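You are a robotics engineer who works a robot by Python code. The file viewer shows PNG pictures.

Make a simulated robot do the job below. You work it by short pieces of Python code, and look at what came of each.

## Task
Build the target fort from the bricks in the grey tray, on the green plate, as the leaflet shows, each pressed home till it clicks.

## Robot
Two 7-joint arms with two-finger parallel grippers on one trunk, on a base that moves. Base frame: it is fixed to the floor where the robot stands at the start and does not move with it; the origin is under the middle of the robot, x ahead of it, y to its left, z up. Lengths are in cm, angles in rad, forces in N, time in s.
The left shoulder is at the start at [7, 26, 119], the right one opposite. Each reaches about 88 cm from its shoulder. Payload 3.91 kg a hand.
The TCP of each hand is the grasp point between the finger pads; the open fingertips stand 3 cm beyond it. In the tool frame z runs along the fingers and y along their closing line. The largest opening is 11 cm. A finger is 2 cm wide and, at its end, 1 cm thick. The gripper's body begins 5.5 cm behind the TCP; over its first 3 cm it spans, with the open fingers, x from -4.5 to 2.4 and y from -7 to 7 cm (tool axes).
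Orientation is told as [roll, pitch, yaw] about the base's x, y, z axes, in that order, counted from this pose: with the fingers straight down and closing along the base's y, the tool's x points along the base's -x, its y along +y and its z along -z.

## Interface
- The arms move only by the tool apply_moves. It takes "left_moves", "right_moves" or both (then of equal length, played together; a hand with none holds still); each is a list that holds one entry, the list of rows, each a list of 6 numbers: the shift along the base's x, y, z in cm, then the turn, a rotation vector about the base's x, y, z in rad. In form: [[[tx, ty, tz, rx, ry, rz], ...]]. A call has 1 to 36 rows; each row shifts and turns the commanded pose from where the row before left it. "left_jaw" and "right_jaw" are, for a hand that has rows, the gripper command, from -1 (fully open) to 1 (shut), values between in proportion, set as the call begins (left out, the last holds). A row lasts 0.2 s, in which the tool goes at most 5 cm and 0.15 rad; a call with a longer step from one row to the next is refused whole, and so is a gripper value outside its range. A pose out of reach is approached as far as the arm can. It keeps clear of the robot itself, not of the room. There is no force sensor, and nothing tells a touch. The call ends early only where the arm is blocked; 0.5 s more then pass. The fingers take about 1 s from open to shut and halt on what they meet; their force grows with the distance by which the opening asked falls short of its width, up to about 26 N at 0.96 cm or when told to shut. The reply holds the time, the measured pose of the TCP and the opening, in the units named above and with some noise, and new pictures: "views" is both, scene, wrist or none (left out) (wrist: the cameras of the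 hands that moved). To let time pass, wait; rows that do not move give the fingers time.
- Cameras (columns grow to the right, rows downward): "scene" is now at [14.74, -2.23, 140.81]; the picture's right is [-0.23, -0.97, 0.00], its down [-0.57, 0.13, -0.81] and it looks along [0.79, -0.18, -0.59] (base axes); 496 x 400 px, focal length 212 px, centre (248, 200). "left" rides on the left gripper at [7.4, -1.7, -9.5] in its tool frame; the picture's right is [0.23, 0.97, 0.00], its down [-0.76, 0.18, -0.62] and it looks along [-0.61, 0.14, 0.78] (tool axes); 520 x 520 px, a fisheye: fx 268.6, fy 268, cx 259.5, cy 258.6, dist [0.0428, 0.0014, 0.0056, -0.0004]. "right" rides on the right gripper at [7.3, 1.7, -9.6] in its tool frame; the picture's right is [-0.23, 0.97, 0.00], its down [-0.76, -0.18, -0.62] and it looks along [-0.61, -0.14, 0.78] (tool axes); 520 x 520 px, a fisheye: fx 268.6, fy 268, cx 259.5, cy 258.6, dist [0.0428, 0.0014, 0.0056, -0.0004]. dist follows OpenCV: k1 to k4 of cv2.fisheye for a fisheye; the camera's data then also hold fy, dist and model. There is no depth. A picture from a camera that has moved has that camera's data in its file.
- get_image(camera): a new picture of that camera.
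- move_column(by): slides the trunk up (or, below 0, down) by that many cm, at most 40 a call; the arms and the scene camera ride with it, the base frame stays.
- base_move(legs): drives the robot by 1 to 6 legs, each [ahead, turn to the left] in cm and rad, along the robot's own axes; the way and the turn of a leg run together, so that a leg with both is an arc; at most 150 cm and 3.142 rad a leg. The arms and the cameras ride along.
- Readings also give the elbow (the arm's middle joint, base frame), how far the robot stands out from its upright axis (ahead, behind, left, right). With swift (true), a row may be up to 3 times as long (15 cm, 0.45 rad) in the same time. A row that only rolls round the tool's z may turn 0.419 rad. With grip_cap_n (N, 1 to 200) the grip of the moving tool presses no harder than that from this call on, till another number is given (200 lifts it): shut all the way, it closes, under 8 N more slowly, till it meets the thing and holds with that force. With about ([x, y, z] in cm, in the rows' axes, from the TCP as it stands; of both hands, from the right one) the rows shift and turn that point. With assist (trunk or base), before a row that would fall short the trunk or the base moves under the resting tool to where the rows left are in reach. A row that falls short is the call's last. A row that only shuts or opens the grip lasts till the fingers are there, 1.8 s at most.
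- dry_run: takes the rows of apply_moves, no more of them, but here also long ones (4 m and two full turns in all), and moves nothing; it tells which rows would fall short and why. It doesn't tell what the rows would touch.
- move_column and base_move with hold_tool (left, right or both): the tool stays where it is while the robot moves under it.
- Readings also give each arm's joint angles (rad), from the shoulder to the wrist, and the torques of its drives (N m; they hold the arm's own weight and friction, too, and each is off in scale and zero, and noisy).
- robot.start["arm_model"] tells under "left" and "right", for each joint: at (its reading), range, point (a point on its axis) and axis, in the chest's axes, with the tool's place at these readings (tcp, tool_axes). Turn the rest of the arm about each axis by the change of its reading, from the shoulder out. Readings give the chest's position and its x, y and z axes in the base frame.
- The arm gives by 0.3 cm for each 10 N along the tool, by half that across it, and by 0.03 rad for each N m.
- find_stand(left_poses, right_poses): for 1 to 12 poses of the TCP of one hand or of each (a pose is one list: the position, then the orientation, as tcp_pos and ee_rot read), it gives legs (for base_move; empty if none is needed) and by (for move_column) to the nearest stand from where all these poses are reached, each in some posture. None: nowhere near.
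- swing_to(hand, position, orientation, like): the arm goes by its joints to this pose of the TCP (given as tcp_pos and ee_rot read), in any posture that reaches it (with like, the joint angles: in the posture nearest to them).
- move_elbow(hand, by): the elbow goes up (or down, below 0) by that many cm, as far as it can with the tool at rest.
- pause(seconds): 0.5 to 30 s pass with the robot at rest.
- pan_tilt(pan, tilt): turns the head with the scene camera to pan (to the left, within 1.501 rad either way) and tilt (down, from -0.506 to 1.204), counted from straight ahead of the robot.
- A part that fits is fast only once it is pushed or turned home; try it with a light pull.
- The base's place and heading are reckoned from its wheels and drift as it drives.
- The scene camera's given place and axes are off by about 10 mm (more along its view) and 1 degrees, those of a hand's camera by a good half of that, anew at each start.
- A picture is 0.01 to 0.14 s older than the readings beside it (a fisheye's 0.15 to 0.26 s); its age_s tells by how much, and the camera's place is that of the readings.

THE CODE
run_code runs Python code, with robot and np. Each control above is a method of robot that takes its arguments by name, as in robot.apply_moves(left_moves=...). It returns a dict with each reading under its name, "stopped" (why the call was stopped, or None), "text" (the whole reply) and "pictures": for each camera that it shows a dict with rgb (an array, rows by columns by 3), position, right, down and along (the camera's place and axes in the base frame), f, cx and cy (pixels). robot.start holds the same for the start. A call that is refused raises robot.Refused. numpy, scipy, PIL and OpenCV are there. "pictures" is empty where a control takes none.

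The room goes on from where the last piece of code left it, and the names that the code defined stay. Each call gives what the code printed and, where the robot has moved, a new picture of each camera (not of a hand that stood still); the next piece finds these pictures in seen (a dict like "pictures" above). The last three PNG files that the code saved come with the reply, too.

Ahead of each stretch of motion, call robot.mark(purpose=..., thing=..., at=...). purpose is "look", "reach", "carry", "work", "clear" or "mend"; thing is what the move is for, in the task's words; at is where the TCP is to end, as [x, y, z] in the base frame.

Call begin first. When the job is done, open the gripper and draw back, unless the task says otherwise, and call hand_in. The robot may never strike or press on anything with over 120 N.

Request:
begin()

```text
The code runs in /workdir/runs/start0.
t: 0.0
left_tcp_pos: [35.94, 52.98, 115.21]
left_ee_rot: [0.0, 0.002, 0.0]
left_finger_gap: 10.99
left_joint angles: [-0.035, 2.311, 0.038, 1.963, -1.227, 0.668, 2.112]
left_joint torques: [7.87, 14.77, 5.77, -4.11, 0.09, 0.09, 0.31]
left_elbow: [10.75, 53.77, 144.61]
right_tcp_pos: [34.62, -17.22, 112.17]
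right_ee_rot: [0.0, 0.001, 0.0]
right_finger_gap: 11.0
right_joint angles: [2.126, 0.513, -1.408, 2.423, -1.459, 0.639, -2.723]
right_joint torques: [15.88, -0.95, 5.3, -3.76, -0.05, -0.09, -0.01]
right_elbow: [36.06, -41.71, 137.71]
trunk travel left (down, up): [-70.0, 24.0]
robot x, y, heading: [-0.04, 0.05, 0.007]
stands out: [44.1, 28.4, 61.9, 48.8]
chest position: [0.11, 0.06, 118.98]
chest axes: [[1.0, 0.0, -0.0001], [0.0, 1.0, -0.0001], [0.0001, 0.0001, 1.0]]
head pan, tilt: [-0.227, 0.625]
at 0 s; pictures: scene, right, left
```

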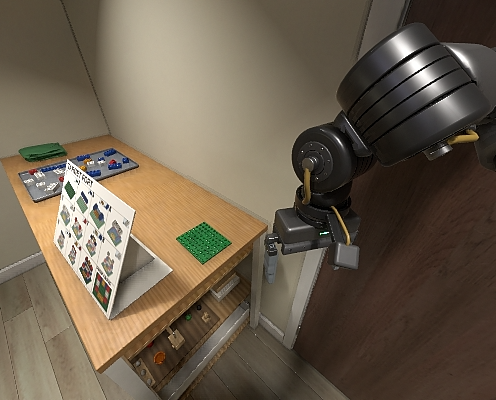

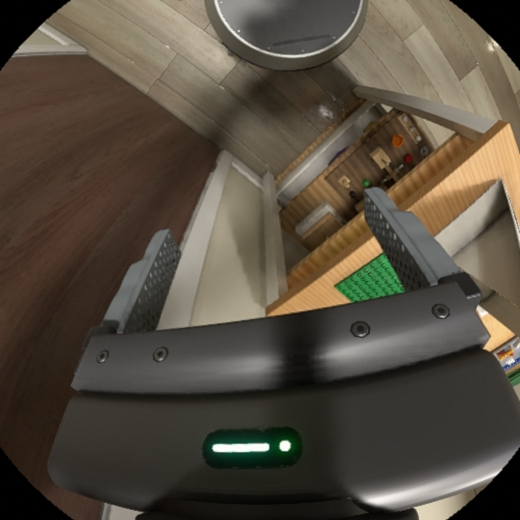

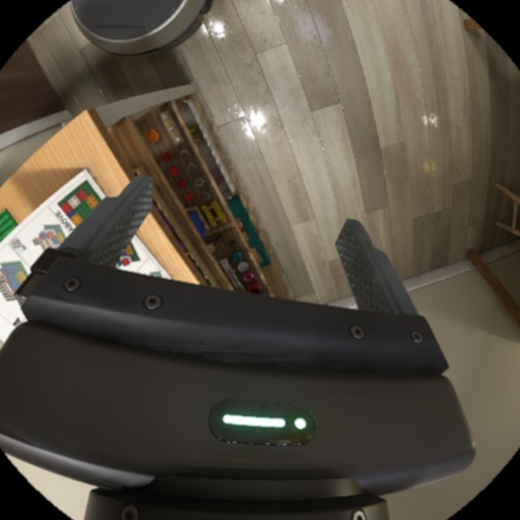

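```python
import numpy as np, cv2
from PIL import Image
s=robot.start
print(s.keys())
for k,v in s['pictures'].items():
    print(k,{a:(b if a!='rgb' else b.shape) for a,b in v.items()})
print(s['arm_model'])
def save(img,name,sc=1,crop=None):
    im=img
    if crop is not None:
        x0,y0,x1,y1=crop; im=im[y0:y1,x0:x1]
    im=cv2.resize(np.ascontiguousarray(im),None,fx=sc,fy=sc,interpolation=cv2.INTER_CUBIC)
    Image.fromarray(im).save(name)
save(s['pictures']['scene']['rgb'],'a.png',4,(0,120,280,400))
import os; print(os.listdir('.'))
```

```text
dict_keys(['stopped', 'text', 't', 'left_tcp_pos', 'left_ee_rot', 'left_finger_gap', 'left_joint angles', 'left_joint torques', 'left_elbow', 'right_tcp_pos', 'right_ee_rot', 'right_finger_gap', 'right_joint angles', 'right_joint torques', 'right_elbow', 'trunk travel left (down, up)', 'robot x, y, heading', 'stands out', 'chest position', 'chest axes', 'head pan, tilt', 'pictures', 'arm_model'])
scene {'position': array([ 14.74,  -2.23, 140.81]), 'right': array([-2.254e-01, -9.743e-01,  1.000e-04]), 'down': array([-0.5707,  0.1319, -0.8105]), 'along': array([ 0.7896, -0.1827, -0.5857]), 'f': 211.8, 'cx': 248.0, 'cy': 200.0, 'age_s': 0.109, 'rgb': (400, 496, 3)}
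right {'position': array([ 27.33, -15.49, 121.78]), 'right': array([0.2273, 0.9738, 0.0026]), 'down': array([ 0.7611, -0.1793,  0.6235]), 'along': array([ 0.6076, -0.1397, -0.7818]), 'f': 268.6, 'cx': 259.5, 'cy': 258.6, 'fy': 268.0, 'dist': array([ 0.0428,  0.0014,  0.0056, -0.0004]), 'model': 'fisheye', 'age_s': 0.169, 'rgb': (520, 520, 3)}
left {'position': array([ 28.5 ,  51.35, 124.4 ]), 'right': array([-2.266e-01,  9.739e-01,  1.000e-04]), 'down': array([0.7622, 0.1773, 0.6226]), 'along': array([ 0.6064,  0.1412, -0.7825]), 'f': 268.6, 'cx': 259.5, 'cy': 258.6, 'fy': 268.0, 'dist': array([ 0.0428,  0.0014,  0.0056, -0.0004]), 'model': 'fisheye', 'age_s': 0.188, 'rgb': (520, 520, 3)}
{'left': {'at': [-0.03456, 2.31082, 0.03752, 1.96367, -1.22732, 0.66881, 2.11202], 'range': [[-1.15192, 2.96706], [-0.40143, 2.56563], [-2.56563, 2.56563], [0.03491, 2.51327], [-1.46608, 1.46608], [-2.00713, 2.00713], [-3.00197, 3.00197]], 'point': [[6.99, 18.76, 0.01], [6.99, 26.0, 0.01], [7.25, 34.38, 7.66], [10.96, 53.86, 25.5], [33.44, 48.84, 21.29], [35.92, 52.96, 15.2], [35.92, 52.96, 9.7]], 'axis': [[0.0, -1.0, -0.0001], [0.9994, 0.0, -0.0344], [-0.0232, -0.7383, -0.674], [0.0121, 0.674, -0.7387], [-0.4042, -0.6724, -0.6201], [-0.8571, 0.5152, 0.0], [-0.0001, -0.0001, 1.0]], 'slides': [False, False, False, False, False, False, False], 'tcp': [35.92, 52.97, -3.8], 'tool_axes': [[-1.0, 0.0, -0.0001], [0.0, 1.0, 0.0001], [0.0001, 0.0001, -1.0]]}, 'right': {'at': [2.12581, 0.51243, -1.40883, 2.42339, -1.4591, 0.63862, -2.72306], 'range': [[-1.15192, 2.96706], [-0.40143, 2.56563], [-2.56563, 2.56563], [0.03491, 2.51327], [-1.46608, 1.46608], [-2.00713, 2.00713], [-3.00197, 3.00197]], 'point': [[6.99, -18.79, 0.01], [6.99, -26.03, 0.0], [15.39, -31.6, 5.22], [36.02, -41.92, 18.6], [30.34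, -19.2, 18.42], [34.57, -17.31, 12.2], [34.57, -17.3, 6.7]], 'axis': [[0.0, -1.0, -0.0001], [0.5271, 0.0001, -0.8498], [0.7407, -0.4903, 0.4593], [-0.5874, -0.1406, 0.797], [0.733, 0.3249, 0.5976], [-0.4064, 0.9137, 0.0017], [0.0009, 0.0022, -1.0]], 'slides': [False, False, False, False, False, False, False], 'tcp': [34.58, -17.27, -6.8], 'tool_axes': [[-1.0, 0.0001, -0.0009], [0.0001, 1.0, 0.0022], [0.0009, 0.0022, -1.0]]}}
['now.json', '.link', '.new', 'a.png', '.mark', '.shown', 'printed.txt', 'pics']
at 0 s; pictures: a.png
```

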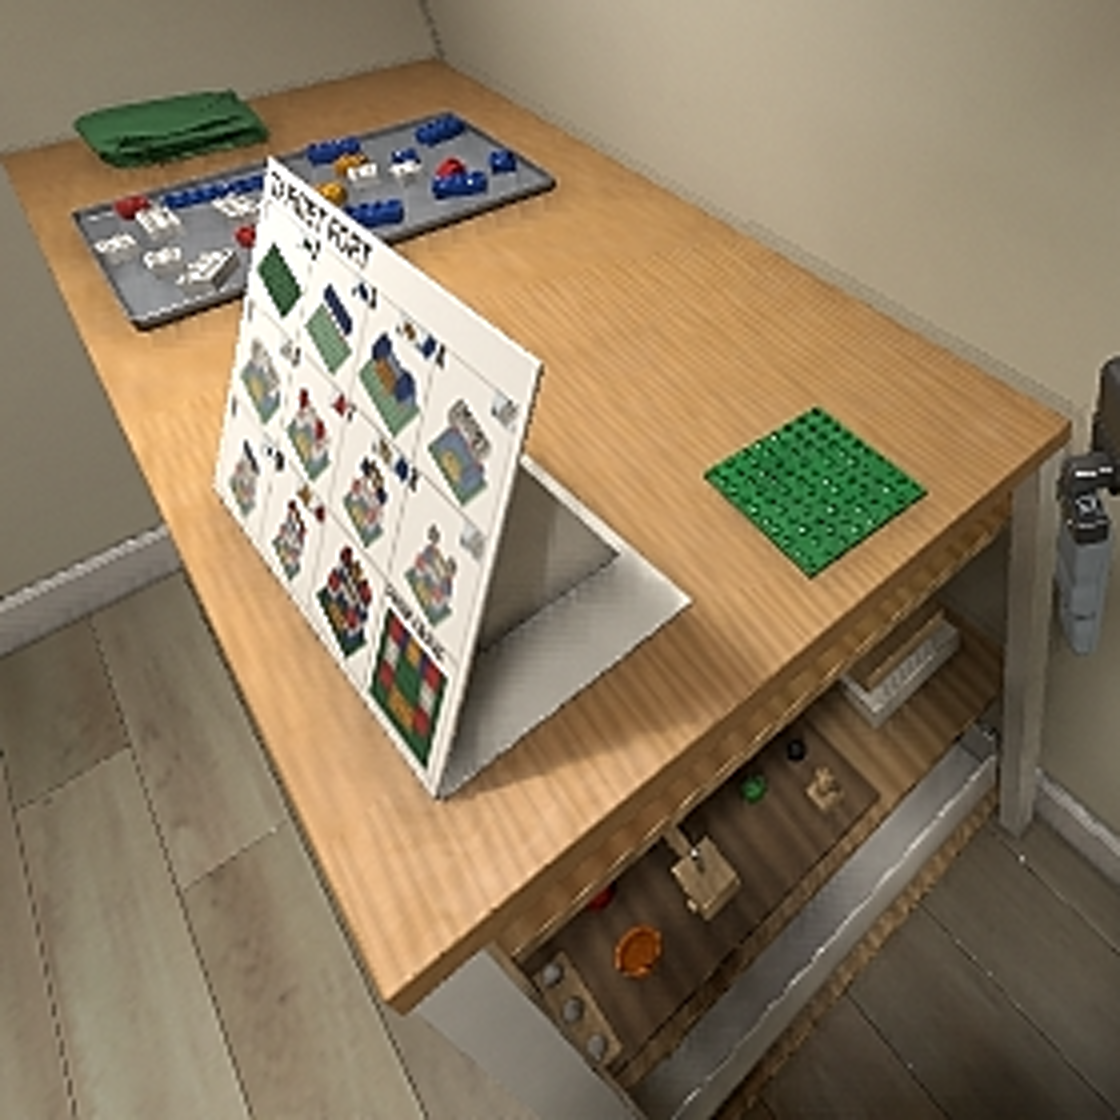

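```python
def ray(p,u,v):
    if p.get('model')=='fisheye':
        K=np.array([[p['f'],0,p['cx']],[0,p['fy'],p['cy']],[0,0,1.]])
        x=(u-p['cx'])/p['f']; y=(v-p['cy'])/p['fy']
        td=np.hypot(x,y); k=p['dist']; th=td
        for _ in range(20):
            f=th*(1+k[0]*th**2+k[1]*th**4+k[2]*th**6+k[3]*th**8)-td
            df=1+3*k[0]*th**2+5*k[1]*th**4+7*k[2]*th**6+9*k[3]*th**8
            th-=f/df
        s=np.sin(th)/max(td,1e-9)
        d=x*s*p['right']+y*s*p['down']+np.cos(th)*p['along']
    else:
        d=(u-p['cx'])/p['f']*p['right']+(v-p['cy'])/p['f']*p['down']+p['along']
    return np.array(p['position'],float),d/np.linalg.norm(d)
def proj(p,X):
    X=np.atleast_2d(np.array(X,float))-p['position']
    x=X@p['right'];y=X@p['down'];z=X@p['along']
    if p.get('model')=='fisheye':
        r=np.hypot(x,y); th=np.arctan2(r,z); k=p['dist']
        td=th*(1+k[0]*th**2+k[1]*th**4+k[2]*th**6+k[3]*th**8)
        return np.stack([p['cx']+p['f']*td*x/np.maximum(r,1e-9),p['cy']+p['fy']*td*y/np.maximum(r,1e-9)],1)
    return np.stack([p['cx']+p['f']*x/z,p['cy']+p['f']*y/z],1)
def onz(p,u,v,z):
    o,d=ray(p,u,v); return o+d*(z-o[2])/d[2]
def tri(rs):
    A=np.zeros((3,3));b=np.zeros(3)
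    for o,d in rs:
        M=np.eye(3)-np.outer(d,d);A+=M;b+=M@o
    X=np.linalg.solve(A,b)
    return X,[np.linalg.norm(np.cross(X-o,d)) for o,d in rs]
np.set_printoptions(precision=2,suppress=True,linewidth=150)
P=s['pictures'];S=P['scene'];L=P['left'];R=P['right']
print(tri([ray(S,97.5,370),ray(L,88,110),ray(R,503,122)]))
print(tri([ray(S,268,226),ray(R,267,310)]))
print(tri([ray(S,232,243),ray(R,334,286)]))
print(tri([ray(S,202.5,264),ray(R,383,252)]))
save(L['rgb'],'l.png',2);save(R['rgb'],'r.png',2)
```

```text
(array([37.52, 25.53, 83.18]), [np.float64(0.8272668084637628), np.float64(0.5036406705833921), np.float64(0.8050829398146158)])
(array([ 77.29, -25.28,  78.92]), [np.float64(0.41531894363486166), np.float64(0.41531894363487754)])
(array([69.51, -8.79, 81.49]), [np.float64(0.1195793739979837), np.float64(0.11957937399797468)])
(array([64.13,  2.65, 79.51]), [np.float64(0.21398563647894567), np.float64(0.21398563647891555)])
at 0 s; pictures: l.png, r.png
```

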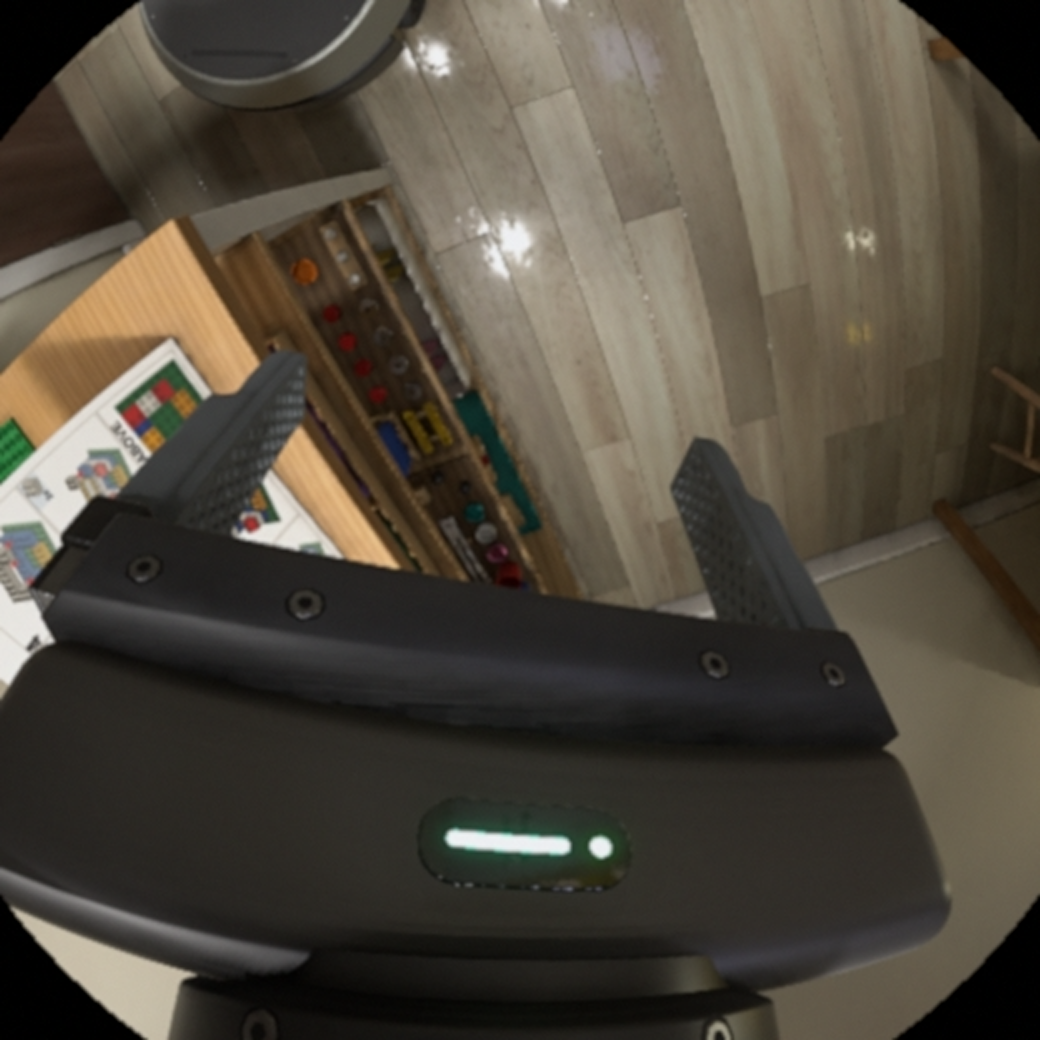

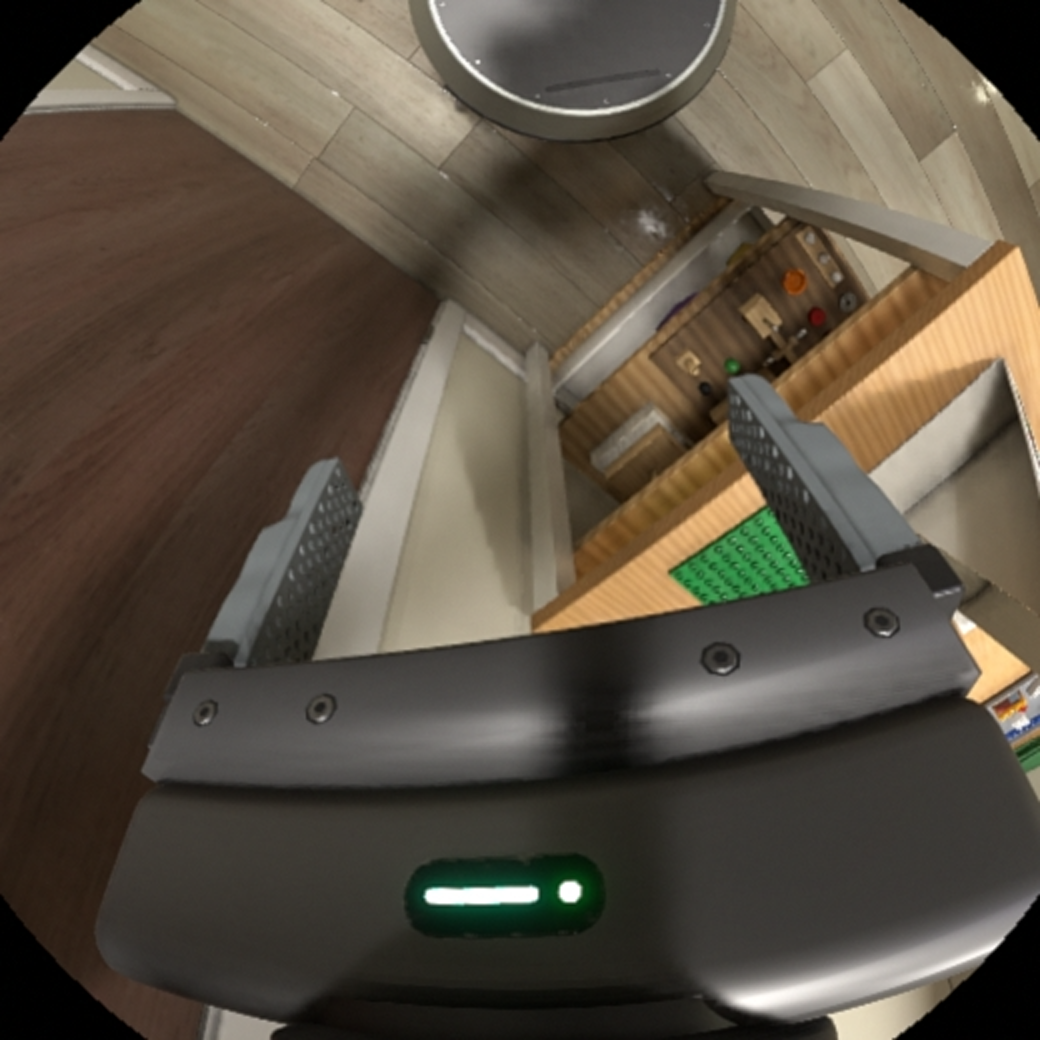

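```python
def sc(u,v,z=82): return onz(S,u/4-0.5+0.125,v/4+120-0.5+0.125,z)
pts=dict(t_near=(388,1000),t_right=(1072,422),t_far=(440,58),t_left=(0,160),
 pl1=(817,405),pl2=(930,492),pl3=(810,577),pl4=(704,473),
 tr1=(72,212),tr2=(140,330),tr3=(558,187),tr4=(455,110),
 lf1=(440,797),lf2=(215,492),lf3=(692,602))
for k,v in pts.items(): print(k,sc(*v),sc(*v,z=80))
for (u,v) in [(0,310*1),(400,1000)]: pass
print('floor',onz(S,296,340,0),onz(S,350,398,0),onz(S,0,283,0),onz(S,43,260,0))
print('Lfloor',onz(L,470,255,0),onz(L,330,308,0),onz(L,498,186,0),onz(L,497,225,0),onz(L,470,25,0),onz(L,192,88,0))
print('Rfloor',onz(R,88,53,0),onz(R,222,150,0),onz(R,355,90,0),onz(R,268,175,0))
```

```text
t_near [38.25 27.26 82.  ] [39.05 28.27 80.  ]
t_right [ 75.2  -24.43  82.  ] [ 77.26 -25.18  80.  ]
t_far [211.14  70.53  82.  ] [217.82  73.    80.  ]
t_left [173.28 125.22  82.  ] [178.67 129.55  80.  ]
pl1 [83.68  0.71 82.  ] [86.03  0.81 80.  ]
pl2 [69.06 -8.76 82.  ] [70.91 -8.98 80.  ]
pl3 [61.94  2.59 82.  ] [63.55  2.76 80.  ]
pl4 [76.28 11.76 82.  ] [78.37 12.24 80.  ]
tr1 [150.26 102.91  82.  ] [154.87 106.48  80.  ]
tr2 [114.84  77.    82.  ] [118.25  79.7   80.  ]
tr3 [142.9   36.01  82.  ] [147.26  37.31  80.  ]
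tr4 [179.68  59.68  82.  ] [185.29  61.79  80.  ]
lf1 [49.58 27.6  82.  ] [50.77 28.62 80.  ]
lf2 [83.99 55.81 82.  ] [86.35 57.79 80.  ]
lf3 [61.62 12.07 82.  ] [63.22 12.56 80.  ]
floor [ 60.1  -41.95   0.  ] [ 30.2  -57.64  -0.  ] [144.09 155.16   0.  ] [160.85 135.52   0.  ]
Lfloor [ 87.67 219.36   0.  ] [157.73 133.47   0.  ] [ 35.8  203.95  -0.  ] [ 59.32 225.6    0.  ] [-31.11 136.92   0.  ] [39.49 23.95  0.  ]
Rfloor [ -8.17 -84.31   0.  ] [ 56.13 -39.47   0.  ] [40.77 23.93  0.  ] [ 73.29 -21.74   0.  ]
at 0 s; pictures: none, as the robot has not moved
```

```python
import time
robot.mark(purpose="look",thing="floor along the table's front",at=[34.6,-17.2,112.2])
r=robot.pan_tilt(pan=0.95,tilt=0.625)
print(r['text'])
S1=r['pictures']['scene']
print({a:b for a,b in S1.items() if a!='rgb'})
save(S1['rgb'],'a.png',2.5)
```

```text
t: 1.8
left_tcp_pos: [35.94, 52.98, 115.21]
left_ee_rot: [0.0, 0.002, 0.0]
left_finger_gap: 10.99
left_joint angles: [-0.035, 2.311, 0.038, 1.963, -1.227, 0.668, 2.112]
left_joint torques: [8.07, 14.67, 5.56, -4.19, 0.1, 0.11, 0.35]
left_elbow: [10.75, 53.77, 144.61]
right_tcp_pos: [34.62, -17.22, 112.17]
right_ee_rot: [0.0, 0.001, 0.0]
right_finger_gap: 11.0
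right_joint angles: [2.126, 0.513, -1.408, 2.423, -1.459, 0.639, -2.723]
right_joint torques: [15.53, -1.34, 5.53, -3.85, -0.13, -0.12, 0.07]
right_elbow: [36.06, -41.71, 137.71]
trunk travel left (down, up): [-70.0, 24.0]
robot x, y, heading: [-0.04, 0.05, 0.007]
stands out: [44.1, 28.4, 61.9, 48.8]
chest position: [0.11, 0.06, 118.98]
chest axes: [[1.0, 0.0, -0.0001], [0.0, 1.0, -0.0001], [0.0001, 0.0001, 1.0]]
head pan, tilt: [0.948, 0.625]
{'position': array([ 10.84,   8.13, 140.81]), 'right': array([ 0.81, -0.58,  0.  ]), 'down': array([-0.34, -0.48, -0.81]), 'along': array([ 0.47,  0.66, -0.59]), 'f': 211.8, 'cx': 248.0, 'cy': 200.0, 'age_s': 0.126}
at 2 s; pictures: scene, a.png
```

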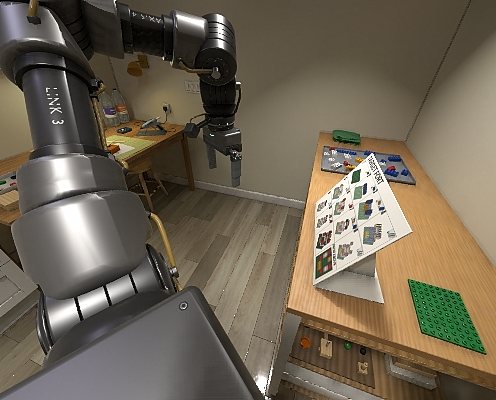

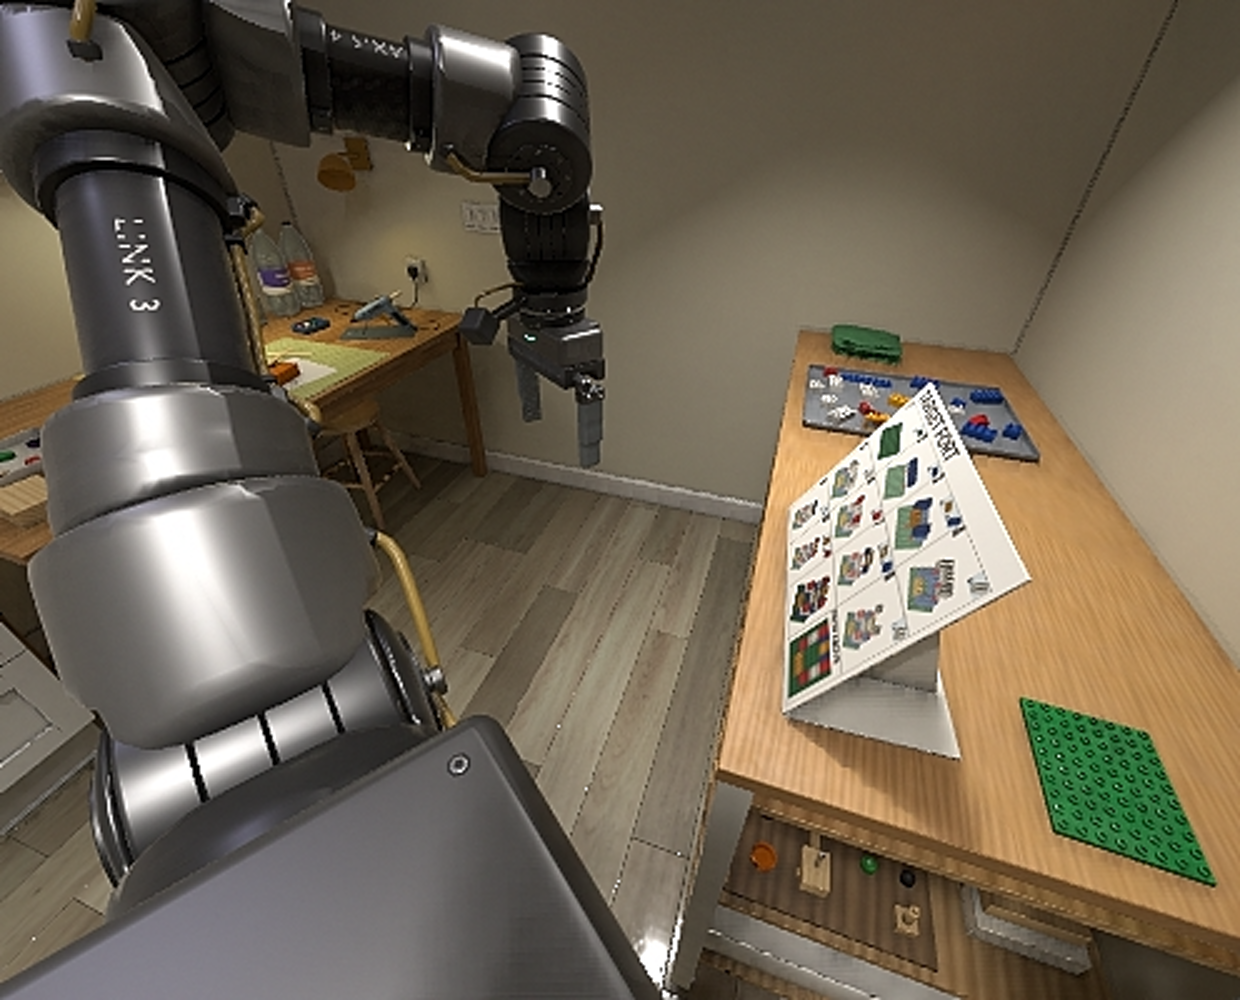

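```python
def s1(u,v): return ray(S1,(u+.5)/2.5-.5,(v+.5)/2.5-.5)
def s0(u,v): return ray(S,(u+.5)/4-.5,(v+.5)/4-.5+120)
O=np.array([38.25,27.26,0]);U=np.array([.809,.587,0]);N=np.array([.587,-.809,0])
def ab(X): return np.array([(X-O)@U,(X-O)@N,X[2]])
for n,a,b in [('ltopR',(543,361),(1031,578)),('ltopL',(272,155),(930,382)),('lbotR',(440,797),(785,712)),('corner',(388,1000),(720,768)),('pl3',(810,577),(1055,832)),('pl2',(930,492),(1217,883)),('pl4',(704,473),(1020,699)),('pl1',(817,405),(1148,731)),('lf3',(692,602),(961,757))]:
    X,e=tri([s0(*a),s1(*b)]);print(n,X,ab(X),np.round(e,2))
for n,b in [('leg',(480,475)),('stool',(383,528)),('stool2',(420,488)),('cab',(95,735)),('cab2',(0,850)),('wall',(755,522))]:
    o,d=s1(*b);print(n,ab(o-d*o[2]/d[2]))
for n,b in [('othertable',(463,315)),('ot2',(310,395)),('ot3',(30,560))]:
    o,d=s1(*b);print(n,ab(o+d*(76-o[2])/d[2]))
save(S1['rgb'],'a.png',8,(395,265,496,365))
save(S1['rgb'],'b.png',7,(300,125,430,295))
```

```text
ltopR [ 57.03  14.17 110.42] [  7.51  21.61 110.42] [0.43 0.43]
ltopL [ 90.4   40.95 110.36] [ 50.23  19.54 110.36] [0.88 0.88]
lbotR [47.54 26.01 84.76] [ 6.78  6.46 84.76] [0.37 0.37]
corner [36.73 25.67 84.8 ] [-2.16  0.39 84.8 ] [0.39 0.39]
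pl3 [58.67  2.2  85.18] [ 1.81 32.26 85.18] [0.57 0.57]
pl2 [67.39 -8.67 83.28] [ 2.49 46.17 83.28] [0.37 0.37]
pl4 [71.72 10.76 85.3 ] [17.39 33.   85.3 ] [0.77 0.77]
pl1 [79.12  0.46 85.07] [17.33 45.68 85.07] [0.63 0.63]
lf3 [59.02 11.29 84.61] [ 7.43 25.11 84.61] [0.41 0.41]
leg [ 150.15 -133.68    0.  ]
stool [ 101.   -151.33    0.  ]
stool2 [ 131.44 -154.61    0.  ]
cab [  -2.01 -166.96    0.  ]
cab2 [ -29.21 -157.18    0.  ]
wall [154.79  -2.26   0.  ]
othertable [ 153.64 -130.13   76.  ]
ot2 [  72.87 -130.37   76.  ]
ot3 [   0.66 -124.49   76.  ]
at 2 s; pictures: a.png, b.png
```

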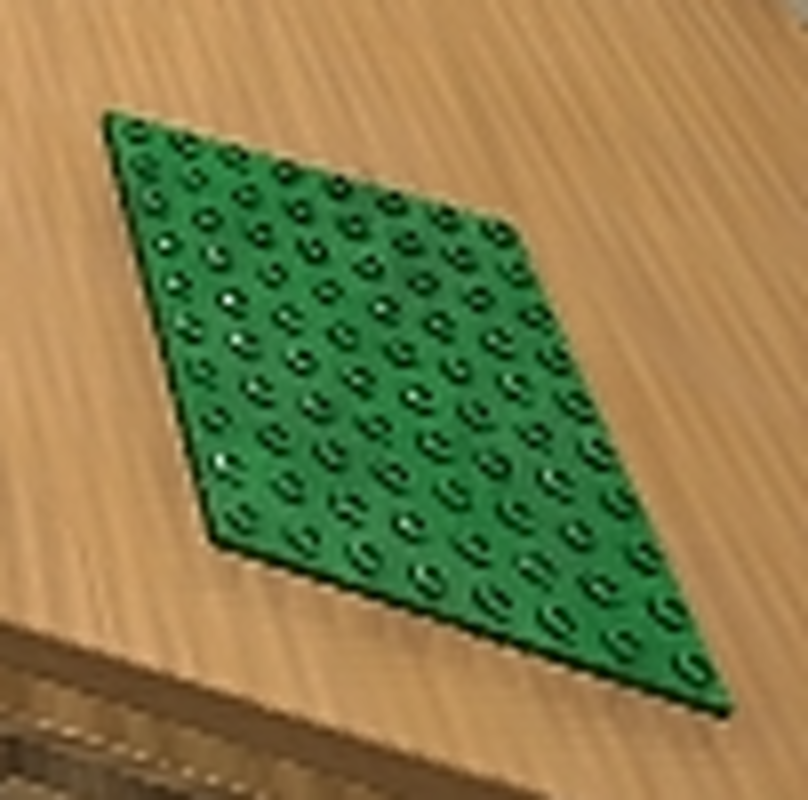

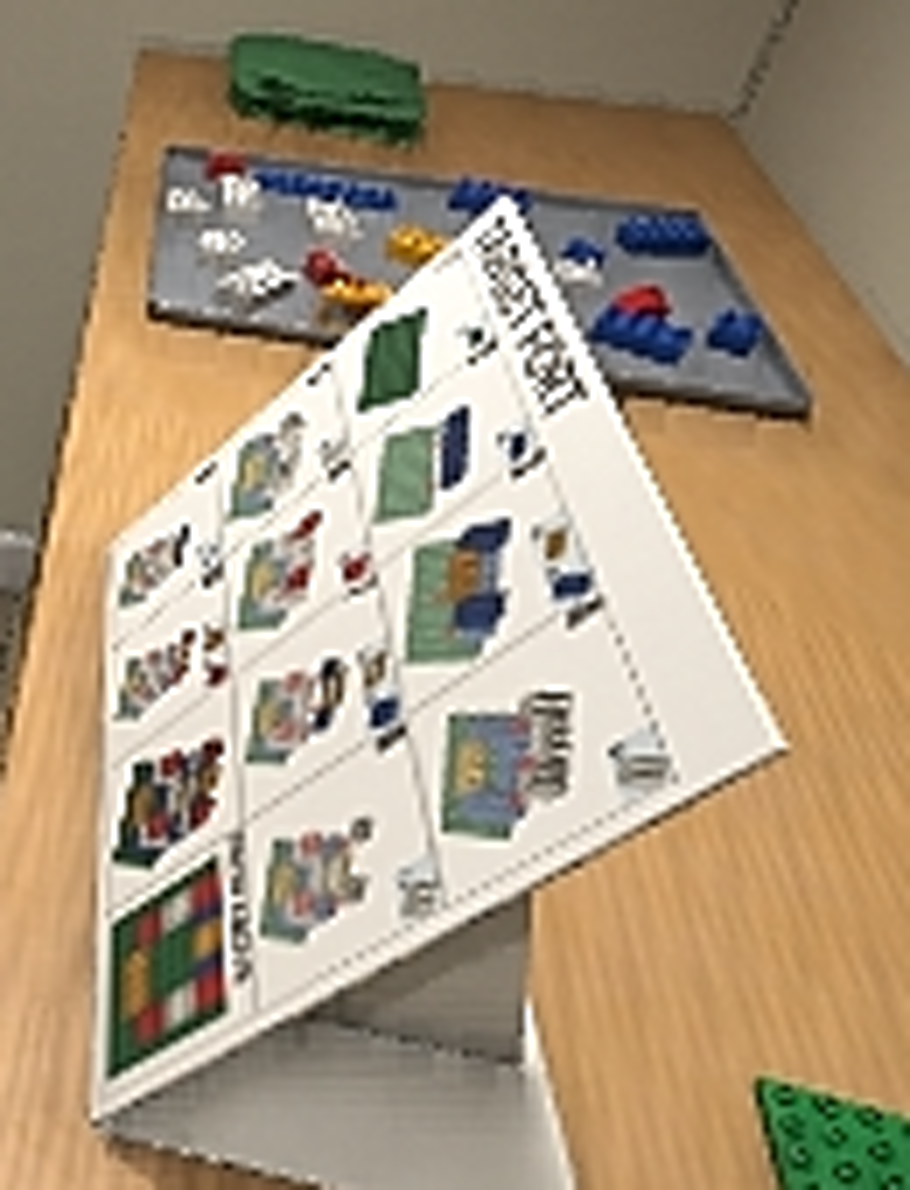

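```python
from scipy.spatial.transform import Rotation as Rot
from scipy.optimize import least_squares
def hz(r,z): o,d=r; return o+d*(z-o[2])/d[2]
zt=84.7
c0=hz(s1(720,768),zt);c1=hz(s1(800,330),zt);c2=hz(s1(1012,352),zt);print(c0,c1,c2,hz(s0(388,1000),zt),hz(s0(0,160),zt),hz(s0(1072,422),zt))
U=(c1-c0)/np.linalg.norm(c1-c0);N=np.array([U[1],-U[0],0]);O=np.array([c0[0],c0[1],0]);th=np.arctan2(U[1],U[0]);print(th)
for n,b in dict(t1=(803,427),t2=(808,366),t3=(1005,390),t4=(1040,461),c1=(800,330),c2=(1012,352),p1=(1020,699),p2=(1148,731),p3=(1217,883),p4=(1055,832),l=(785,712)).items(): print(n,ab(hz(s1(*b),zt)))
print('robot',ab(np.zeros(3)))
AM=s['arm_model']
def fk(side,q,full=False):
    m=AM[side];Rm=np.eye(3);t=np.zeros(3);pts=[];axs=[]
    for i in range(7):
        a=np.array(m['axis'][i]);a=a/np.linalg.norm(a);p=np.array(m['point'][i])
        pts.append(Rm@p+t);axs.append(Rm@a)
        Ri=Rot.from_rotvec(a*(q[i]-m['at'][i])).as_matrix()
        t=Rm@(p-Ri@p)+t;Rm=Rm@Ri
    tcp=Rm@np.array(m['tcp'])+t;T=Rm@np.array(m['tool_axes']).T
    return (tcp,T,np.array(pts),np.array(axs)) if full else (tcp,T)
R0=np.diag([-1.,1,-1])
def Rtool(rpy): return Rot.from_euler('xyz',rpy).as_matrix()@R0
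def ik(side,pos,T,q0,w=0.02):
    lo,hi=np.array(AM[side]['range']).T
    def f(q):
        p,Rr=fk(side,q)
        return np.r_[p-pos,20*Rot.from_matrix(Rr@T.T).as_rotvec(),w*(q-q0)]
    r=least_squares(f,np.clip(q0,lo+.031,hi-.031),bounds=(lo+.03,hi-.03))
    return r.x,np.linalg.norm(r.fun[:6])
print(fk('right',np.zeros(7),True))
print(fk('left',np.zeros(7),True))
```

```text
[36.36 25.55 84.7 ] [159.21 114.38  84.7 ] [193.99  64.7   84.7 ] [37.17 25.91 84.7 ] [166.   119.37  84.7 ] [ 72.43 -23.41  84.7 ]
0.6260638199839315
t1 [82.44  4.4  84.7 ]
t2 [120.23   3.86  84.7 ]
t3 [119.36  52.15  84.7 ]
t4 [82.53 50.54 84.7 ]
c1 [151.6   0.   84.7]
c2 [150.67  60.64  84.7 ]
p1 [19.55 32.49 84.7 ]
p2 [19.48 45.13 84.7 ]
p3 [ 3.81 44.47 84.7 ]
p4 [ 4.06 31.89 84.7 ]
l [ 8.94  6.06 84.7 ]
robot [-44.44  -0.6    0.  ]
(array([  6.99, -26.02, -87.79]), array([[-1., -0.,  0.],
       [-0.,  1., -0.],
       [-0., -0., -1.]]), array([[  6.99, -18.79,   0.01],
       [  6.98, -26.03,   0.01],
       [  6.99, -26.03, -11.34],
       [ 10.1 , -26.03, -37.82],
       [  6.98, -26.03, -61.03],
       [  6.99, -26.02, -68.79],
       [  6.99, -26.02, -74.29]]), array([[ 0., -1., -0.],
       [-1.,  0., -0.],
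       [ 0.,  0., -1.],
       [ 0., -1., -0.],
       [-1., -0.,  0.],
       [ 0., -1.,  0.],
       [ 0., -0., -1.]]))
(array([  7.  ,  26.04, -87.8 ]), array([[-1., -0.,  0.],
       [-0.,  1.,  0.],
       [-0.,  0., -1.]]), array([[  6.99,  18.76,   0.01],
       [  6.99,  26.  ,   0.01],
       [  6.99,  26.  , -11.34],
       [ 10.09,  26.01, -37.83],
       [  6.99,  26.02, -61.04],
       [  7.  ,  26.02, -68.8 ],
       [  7.  ,  26.02, -74.3 ]]), array([[ 0., -1., -0.],
       [ 1., -0.,  0.],
       [-0., -0.,  1.],
       [-0., -1., -0.],
       [ 1.,  0.,  0.],
       [ 0., -1., -0.],
       [-0., -0.,  1.]]))
at 2 s; pictures: none, as the robot has not moved
```

```python
def W(a,b,z=0): return O+a*U+b*N+np.array([0,0,z])
def brief(r):
    print('t',r['t'],'stopped',r['stopped'],'| tcp',r['right_tcp_pos'],r['right_ee_rot'],'gap',r['right_finger_gap'],'| q',r['right_joint angles'],'| base',r['robot x, y, heading'],'elbow',r['right_elbow'])
robot.mark(purpose="look",thing="leaflet",at=[float(x) for x in W(22,-18,112)])
r=robot.base_move(legs=[[0,0.9]])
print(r['text'])
S2=r['pictures']['scene'];save(S2['rgb'],'a.png',2)
```

```text
t: 4.7
left_tcp_pos: [-19.71, 60.95, 115.06]
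left_ee_rot: [0.0, 0.001, 0.909]
left_finger_gap: 10.99
left_joint angles: [-0.037, 2.311, 0.038, 1.962, -1.227, 0.668, 2.112]
left_joint torques: [7.97, 15.09, 5.77, -4.39, 0.11, 0.1, 0.37]
left_elbow: [-35.61, 41.7, 144.49]
right_tcp_pos: [35.0, 16.5, 112.11]
right_ee_rot: [0.002, 0.001, 0.91]
right_finger_gap: 11.0
right_joint angles: [2.126, 0.513, -1.408, 2.424, -1.459, 0.639, -2.723]
right_joint torques: [15.74, -0.84, 5.21, -3.43, -0.03, -0.11, 0.01]
right_elbow: [55.13, 2.66, 137.7]
trunk travel left (down, up): [-70.0, 24.0]
robot x, y, heading: [-0.03, 0.12, 0.912]
stands out: [44.1, 28.4, 61.8, 48.9]
chest position: [0.15, 0.05, 118.98]
chest axes: [[0.6147, 0.7887, -0.0003], [-0.7887, 0.6147, 0.0004], [0.0005, 0.0, 1.0]]
head pan, tilt: [0.948, 0.625]
at 5 s; pictures: scene, right, left, a.png
```

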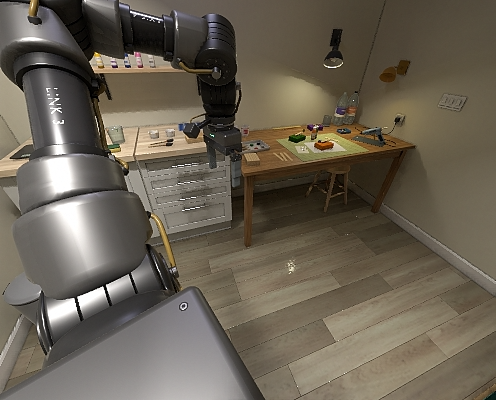

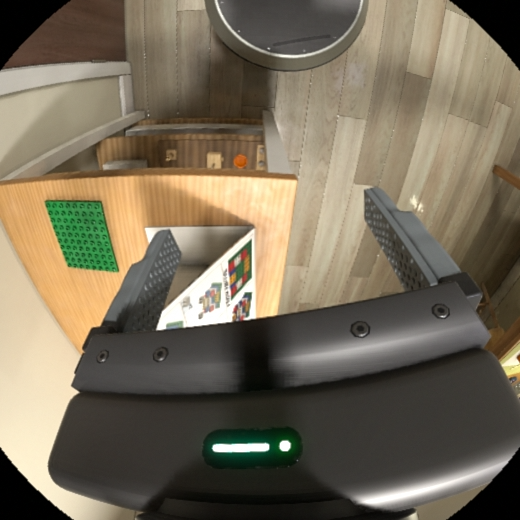

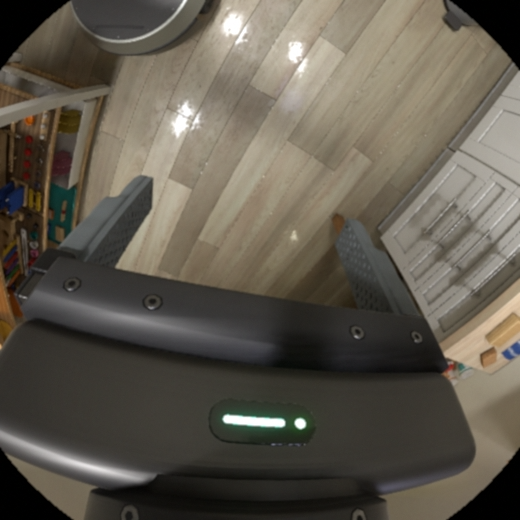

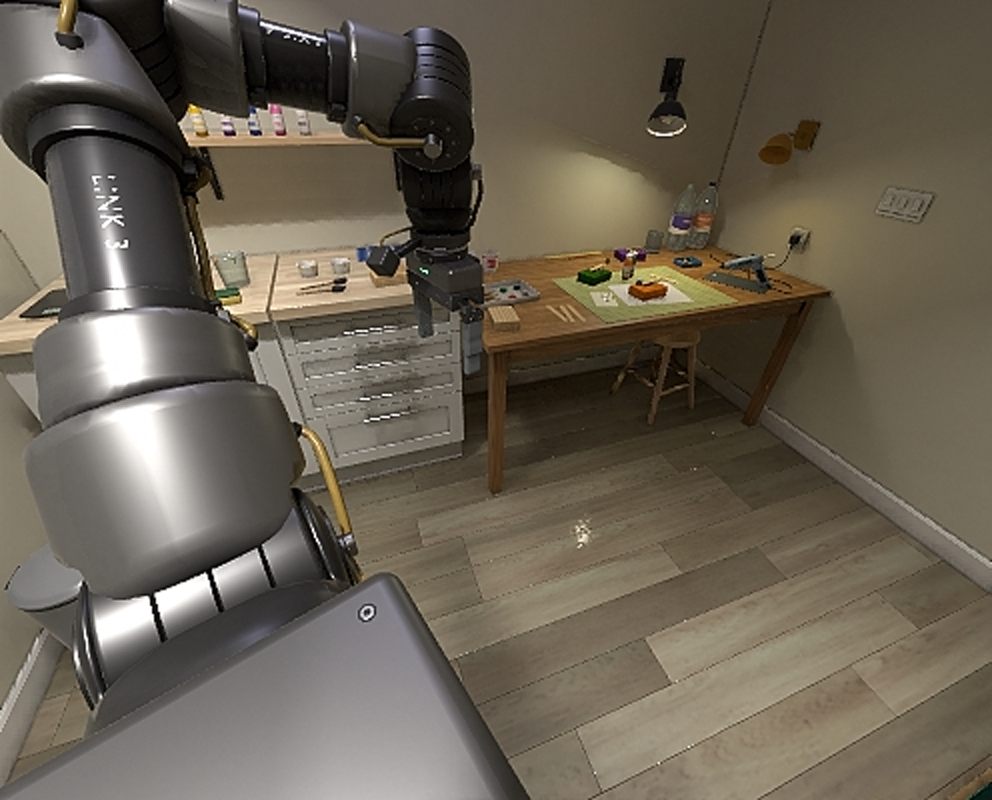

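```python
for n,b in [('wall',(22,322)),('wall2',(2,378)),('leg',(247,246)),('cab',(230,228))]: print(n,ab(onz(S2,*b,0)))
R2=seen['right'];L2=seen['left']
print('bin',ab(onz(L2,447,25,0)))
print('corner',ab(onz(R2,297,180,84.7)),'edge',ab(onz(R2,278,312,84.7)),'leg',ab(onz(R2,275,112,0)))
for uv in [(46,201),(101,201),(119,270),(67,267)]: print(ab(onz(R2,*uv,85)))
for z in (15,25,35):print([np.round(np.hypot(*onz(R2,*uv,z)[:2]),1) for uv in [(206,5),(230,50),(290,70),(345,48),(367,5)]])
```

```text
wall [-149.84 -118.77    0.  ]
wall2 [-146.27  -87.87    0.  ]
leg [   5.01 -130.82    0.  ]
cab [  -2.89 -157.69    0.  ]
bin [-102.51 -114.25    0.  ]
corner [ 0.77  0.22 84.7 ] edge [30.22  0.19 84.7 ] leg [ 2.18 -1.24  0.  ]
[ 4.33 44.01 85.  ]
[ 4.75 31.82 85.  ]
[19.92 32.49 85.  ]
[20.  45.6 85. ]
[np.float64(27.2), np.float64(28.3), np.float64(28.5), np.float64(28.8), np.float64(29.4)]
[np.float64(26.0), np.float64(28.3), np.float64(28.6), np.float64(27.4), np.float64(26.0)]
[np.float64(25.1), np.float64(28.4), np.float64(28.8), np.float64(26.3), np.float64(23.1)]
at 5 s; pictures: none, as the robot has not moved
```

```python
robot.mark(purpose="look",thing="leaflet",at=[float(x) for x in W(22,-18,112)])
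r=robot.base_move(legs=[[0,0.864],[21.5,0],[28.75,-1.15]])
brief(r)
def base_ab(r):
    x,y,h=r['robot x, y, heading'];return np.r_[ab(np.array([x,y,0]))[:2],h-th]
print(base_ab(r))
r=robot.pan_tilt(pan=-0.55,tilt=0.625)
S3=r['pictures']['scene'];save(S3['rgb'],'a.png',2.5)
```

```text
t 12.1 stopped None | tcp [43.44, 51.86, 112.13] [0.002, -0.001, 0.613] gap 11.0 | q [2.124, 0.513, -1.408, 2.424, -1.461, 0.637, -2.723] | base [5.42, 45.97, 0.616] elbow [58.9, 32.79, 137.49]
[-13.11 -34.67  -0.01]
at 14 s; pictures: scene, right, left, a.png
```

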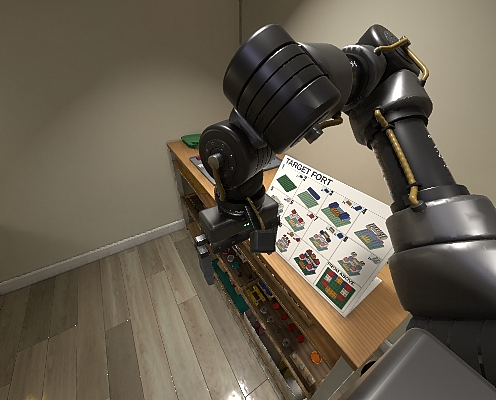

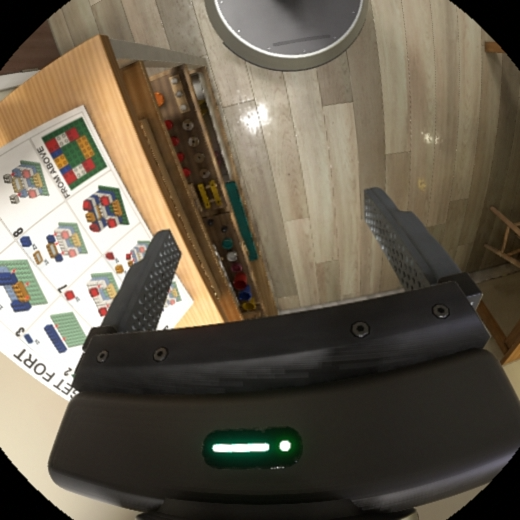

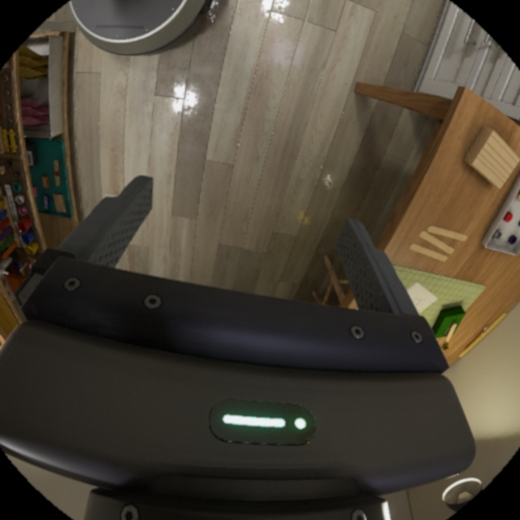

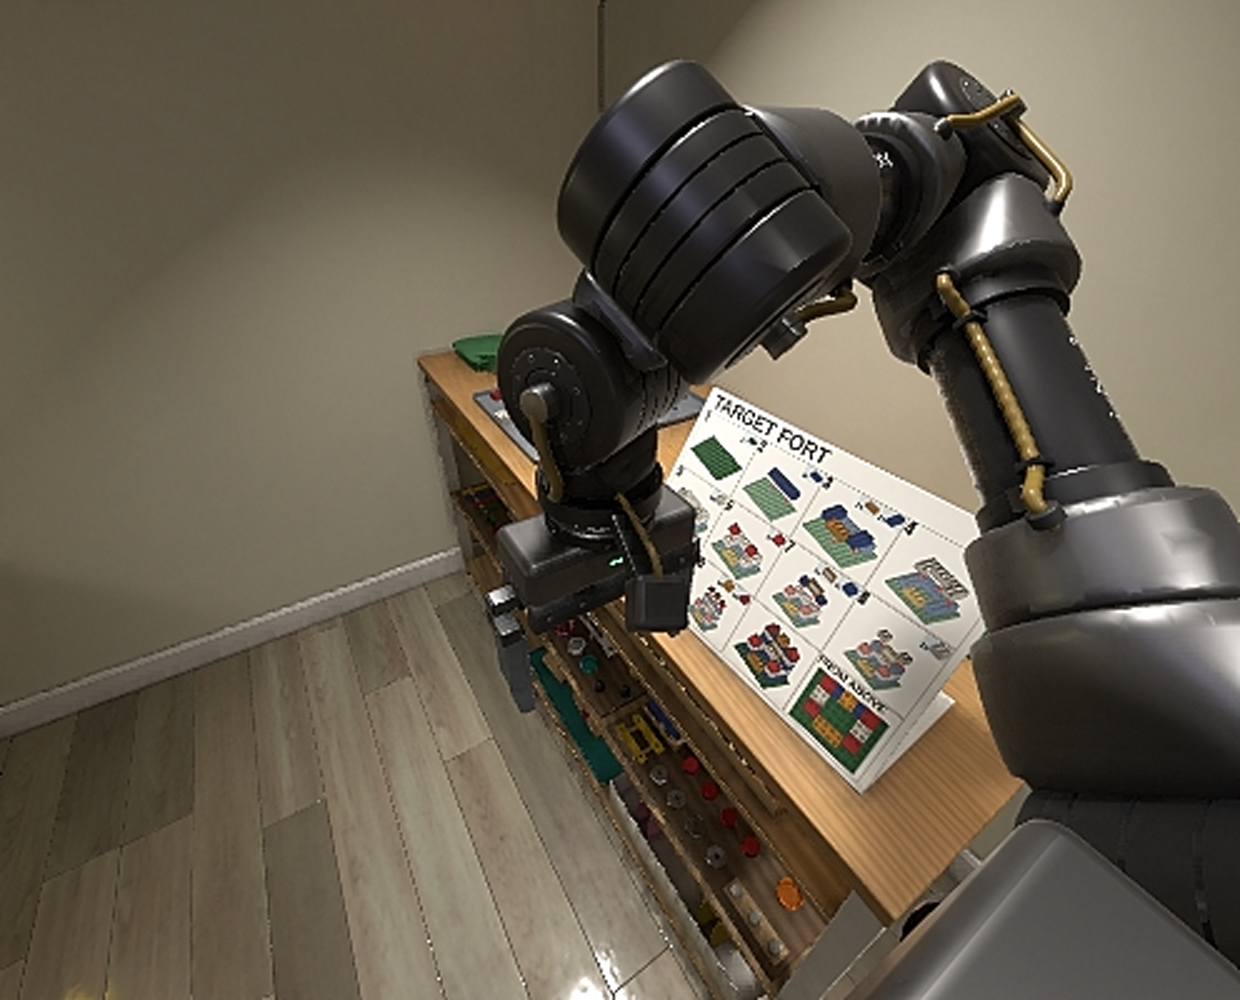

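```python
R3=seen['right']
for uv in [(83,106),(193,300),(104,35)]: print(ab(onz(R3,*uv,84.7)))
for uv in [(862,792),(897,922),(420,356)]: print(ab(onz(S3,uv[0]/2.5,uv[1]/2.5,84.7)))
print(ab(onz(S3,713/2.5,385/2.5,110.4)))
def Rz(a): return Rot.from_euler('z',a).as_matrix()
def cur(r): return np.array(r['right_tcp_pos'],float),Rtool(r['right_ee_rot'])
def rows_between(p0,T0,wps,step=4.5,astep=0.135,ease=True):
    # wps: list of (pos,T); piecewise linear, returns rows
    rows=[]
    for p1,T1 in wps:
        d=np.array(p1)-p0;rv=Rot.from_matrix(T1@T0.T).as_rotvec()
        n=max(1,int(np.ceil(max(np.linalg.norm(d)/step,np.linalg.norm(rv)/astep))))
        rows+= [list(map(float,np.r_[d/n,rv/n]))]*n
        p0,T0=np.array(p1),T1
    return rows
Tv=Rz(th-np.pi/2)@Rot.from_euler('y',-np.radians(43)).as_matrix()@R0
camR=np.array([7.3,1.7,-9.6])
pv=W(23,-4,106)-Tv@camR
print(ab(pv),Tv[:,2]@N)
p0,T0=cur(r)
rows=rows_between(p0,T0,[(pv,Tv)])
print(len(rows));print(robot.dry_run(right_moves=[rows])['text'])
```

```text
[ 9.4   5.58 84.7 ]
[49.95  3.8  84.7 ]
[ 1.78 -1.56 84.7 ]
[ 9.46  5.64 84.7 ]
[ 0.83 -0.99 84.7 ]
[157.28   0.97  84.7 ]
[ 52.23  18.7  110.4 ]
[ 21.3    7.89 103.96] 0.6819983600624987
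13
right hand would fall short: row 3, 4, 5, 6, 7, 8, 9, 10, 11, 12, 13 (row 3: joint 3, 4 at its end (1 is at the shoulder); short by 0.4 cm and 0.017 rad; the last pose is in reach with the trunk moved by -10.0 cm; with assist the robot looks for a place from which the rows are in reach)
at 14 s; pictures: scene
```

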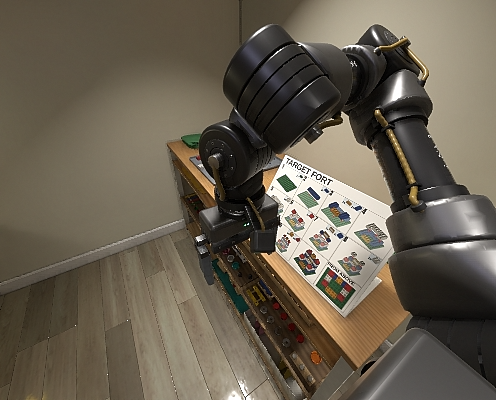

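```python
for a in (28,32,36,40):
  for pit in (30,43):
    for yw in (-1.57,-1.35):
        Tv=Rz(th+yw)@Rot.from_euler('y',-np.radians(pit)).as_matrix()@R0
        pv=W(a,-3.5,106 if pit==43 else 109)-Tv@camR
        rows=rows_between(p0,T0,[(pv,Tv)])
        print(a,pit,yw,robot.dry_run(right_moves=[rows])['text'][:260])
```

```text
28 30 -1.57 every row is in reach
28 30 -1.35 every row is in reach
28 43 -1.57 right hand would fall short: row 6 (row 6: joint 3, 4 at its end (1 is at the shoulder); short by 1.2 cm and 0.07 rad; another posture of the arm reaches the last pose; with assist the robot looks for a place from which the rows are in reach)
28 43 -1.35 every row is in reach
32 30 -1.57 every row is in reach
32 30 -1.35 every row is in reach
32 43 -1.57 every row is in reach
32 43 -1.35 every row is in reach
36 30 -1.57 every row is in reach
36 30 -1.35 every row is in reach
36 43 -1.57 every row is in reach
36 43 -1.35 every row is in reach
40 30 -1.57 every row is in reach
40 30 -1.35 every row is in reach
40 43 -1.57 every row is in reach
40 43 -1.35 every row is in reach
at 14 s; pictures: scene
```

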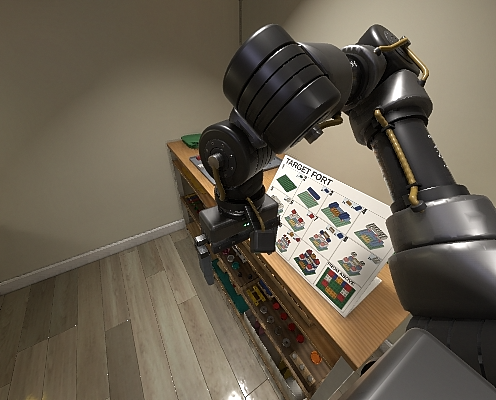

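```python
Tv=Rz(th-1.5)@Rot.from_euler('y',-np.radians(37)).as_matrix()@R0
pv=W(28,-4.2,107)-Tv@camR
rows=rows_between(p0,T0,[(pv,Tv)])
dr=robot.dry_run(right_moves=[rows])['text'];print(dr,ab(pv))
def jaw(g): return float(np.clip(1-2*g/11.0,-1,1))
if dr.startswith('every'):
    robot.mark(purpose="look",thing="leaflet",at=[float(x) for x in pv])
    r=robot.apply_moves(right_moves=[rows],right_jaw=jaw(5.0))
    brief(r);print(ab(np.array(r['right_elbow'])))
    def shot(cam='right',n=1):
        ps=[robot.get_image(camera=cam)['pictures'][cam] for _ in range(n)]
        p=dict(ps[-1]);p['rgb']=np.mean([q['rgb'] for q in ps],0).round().astype(np.uint8);p['all']=ps
        return p
    V1=shot(n=6);save(V1['rgb'],'a.png',2.5)
```

```text
every row is in reach [ 27.13   7.5  103.73]
t 17.1 stopped None | tcp [62.7, 35.38, 103.85] [0.0, -0.645, -0.878] gap 5.02 | q [2.36, 0.461, -2.56, 2.349, -1.367, 0.098, -1.709] | base [5.41, 45.97, 0.616] elbow [56.61, 31.44, 141.54]
[ 19.86   7.09 141.54]
at 17 s; pictures: scene, right, a.png
```

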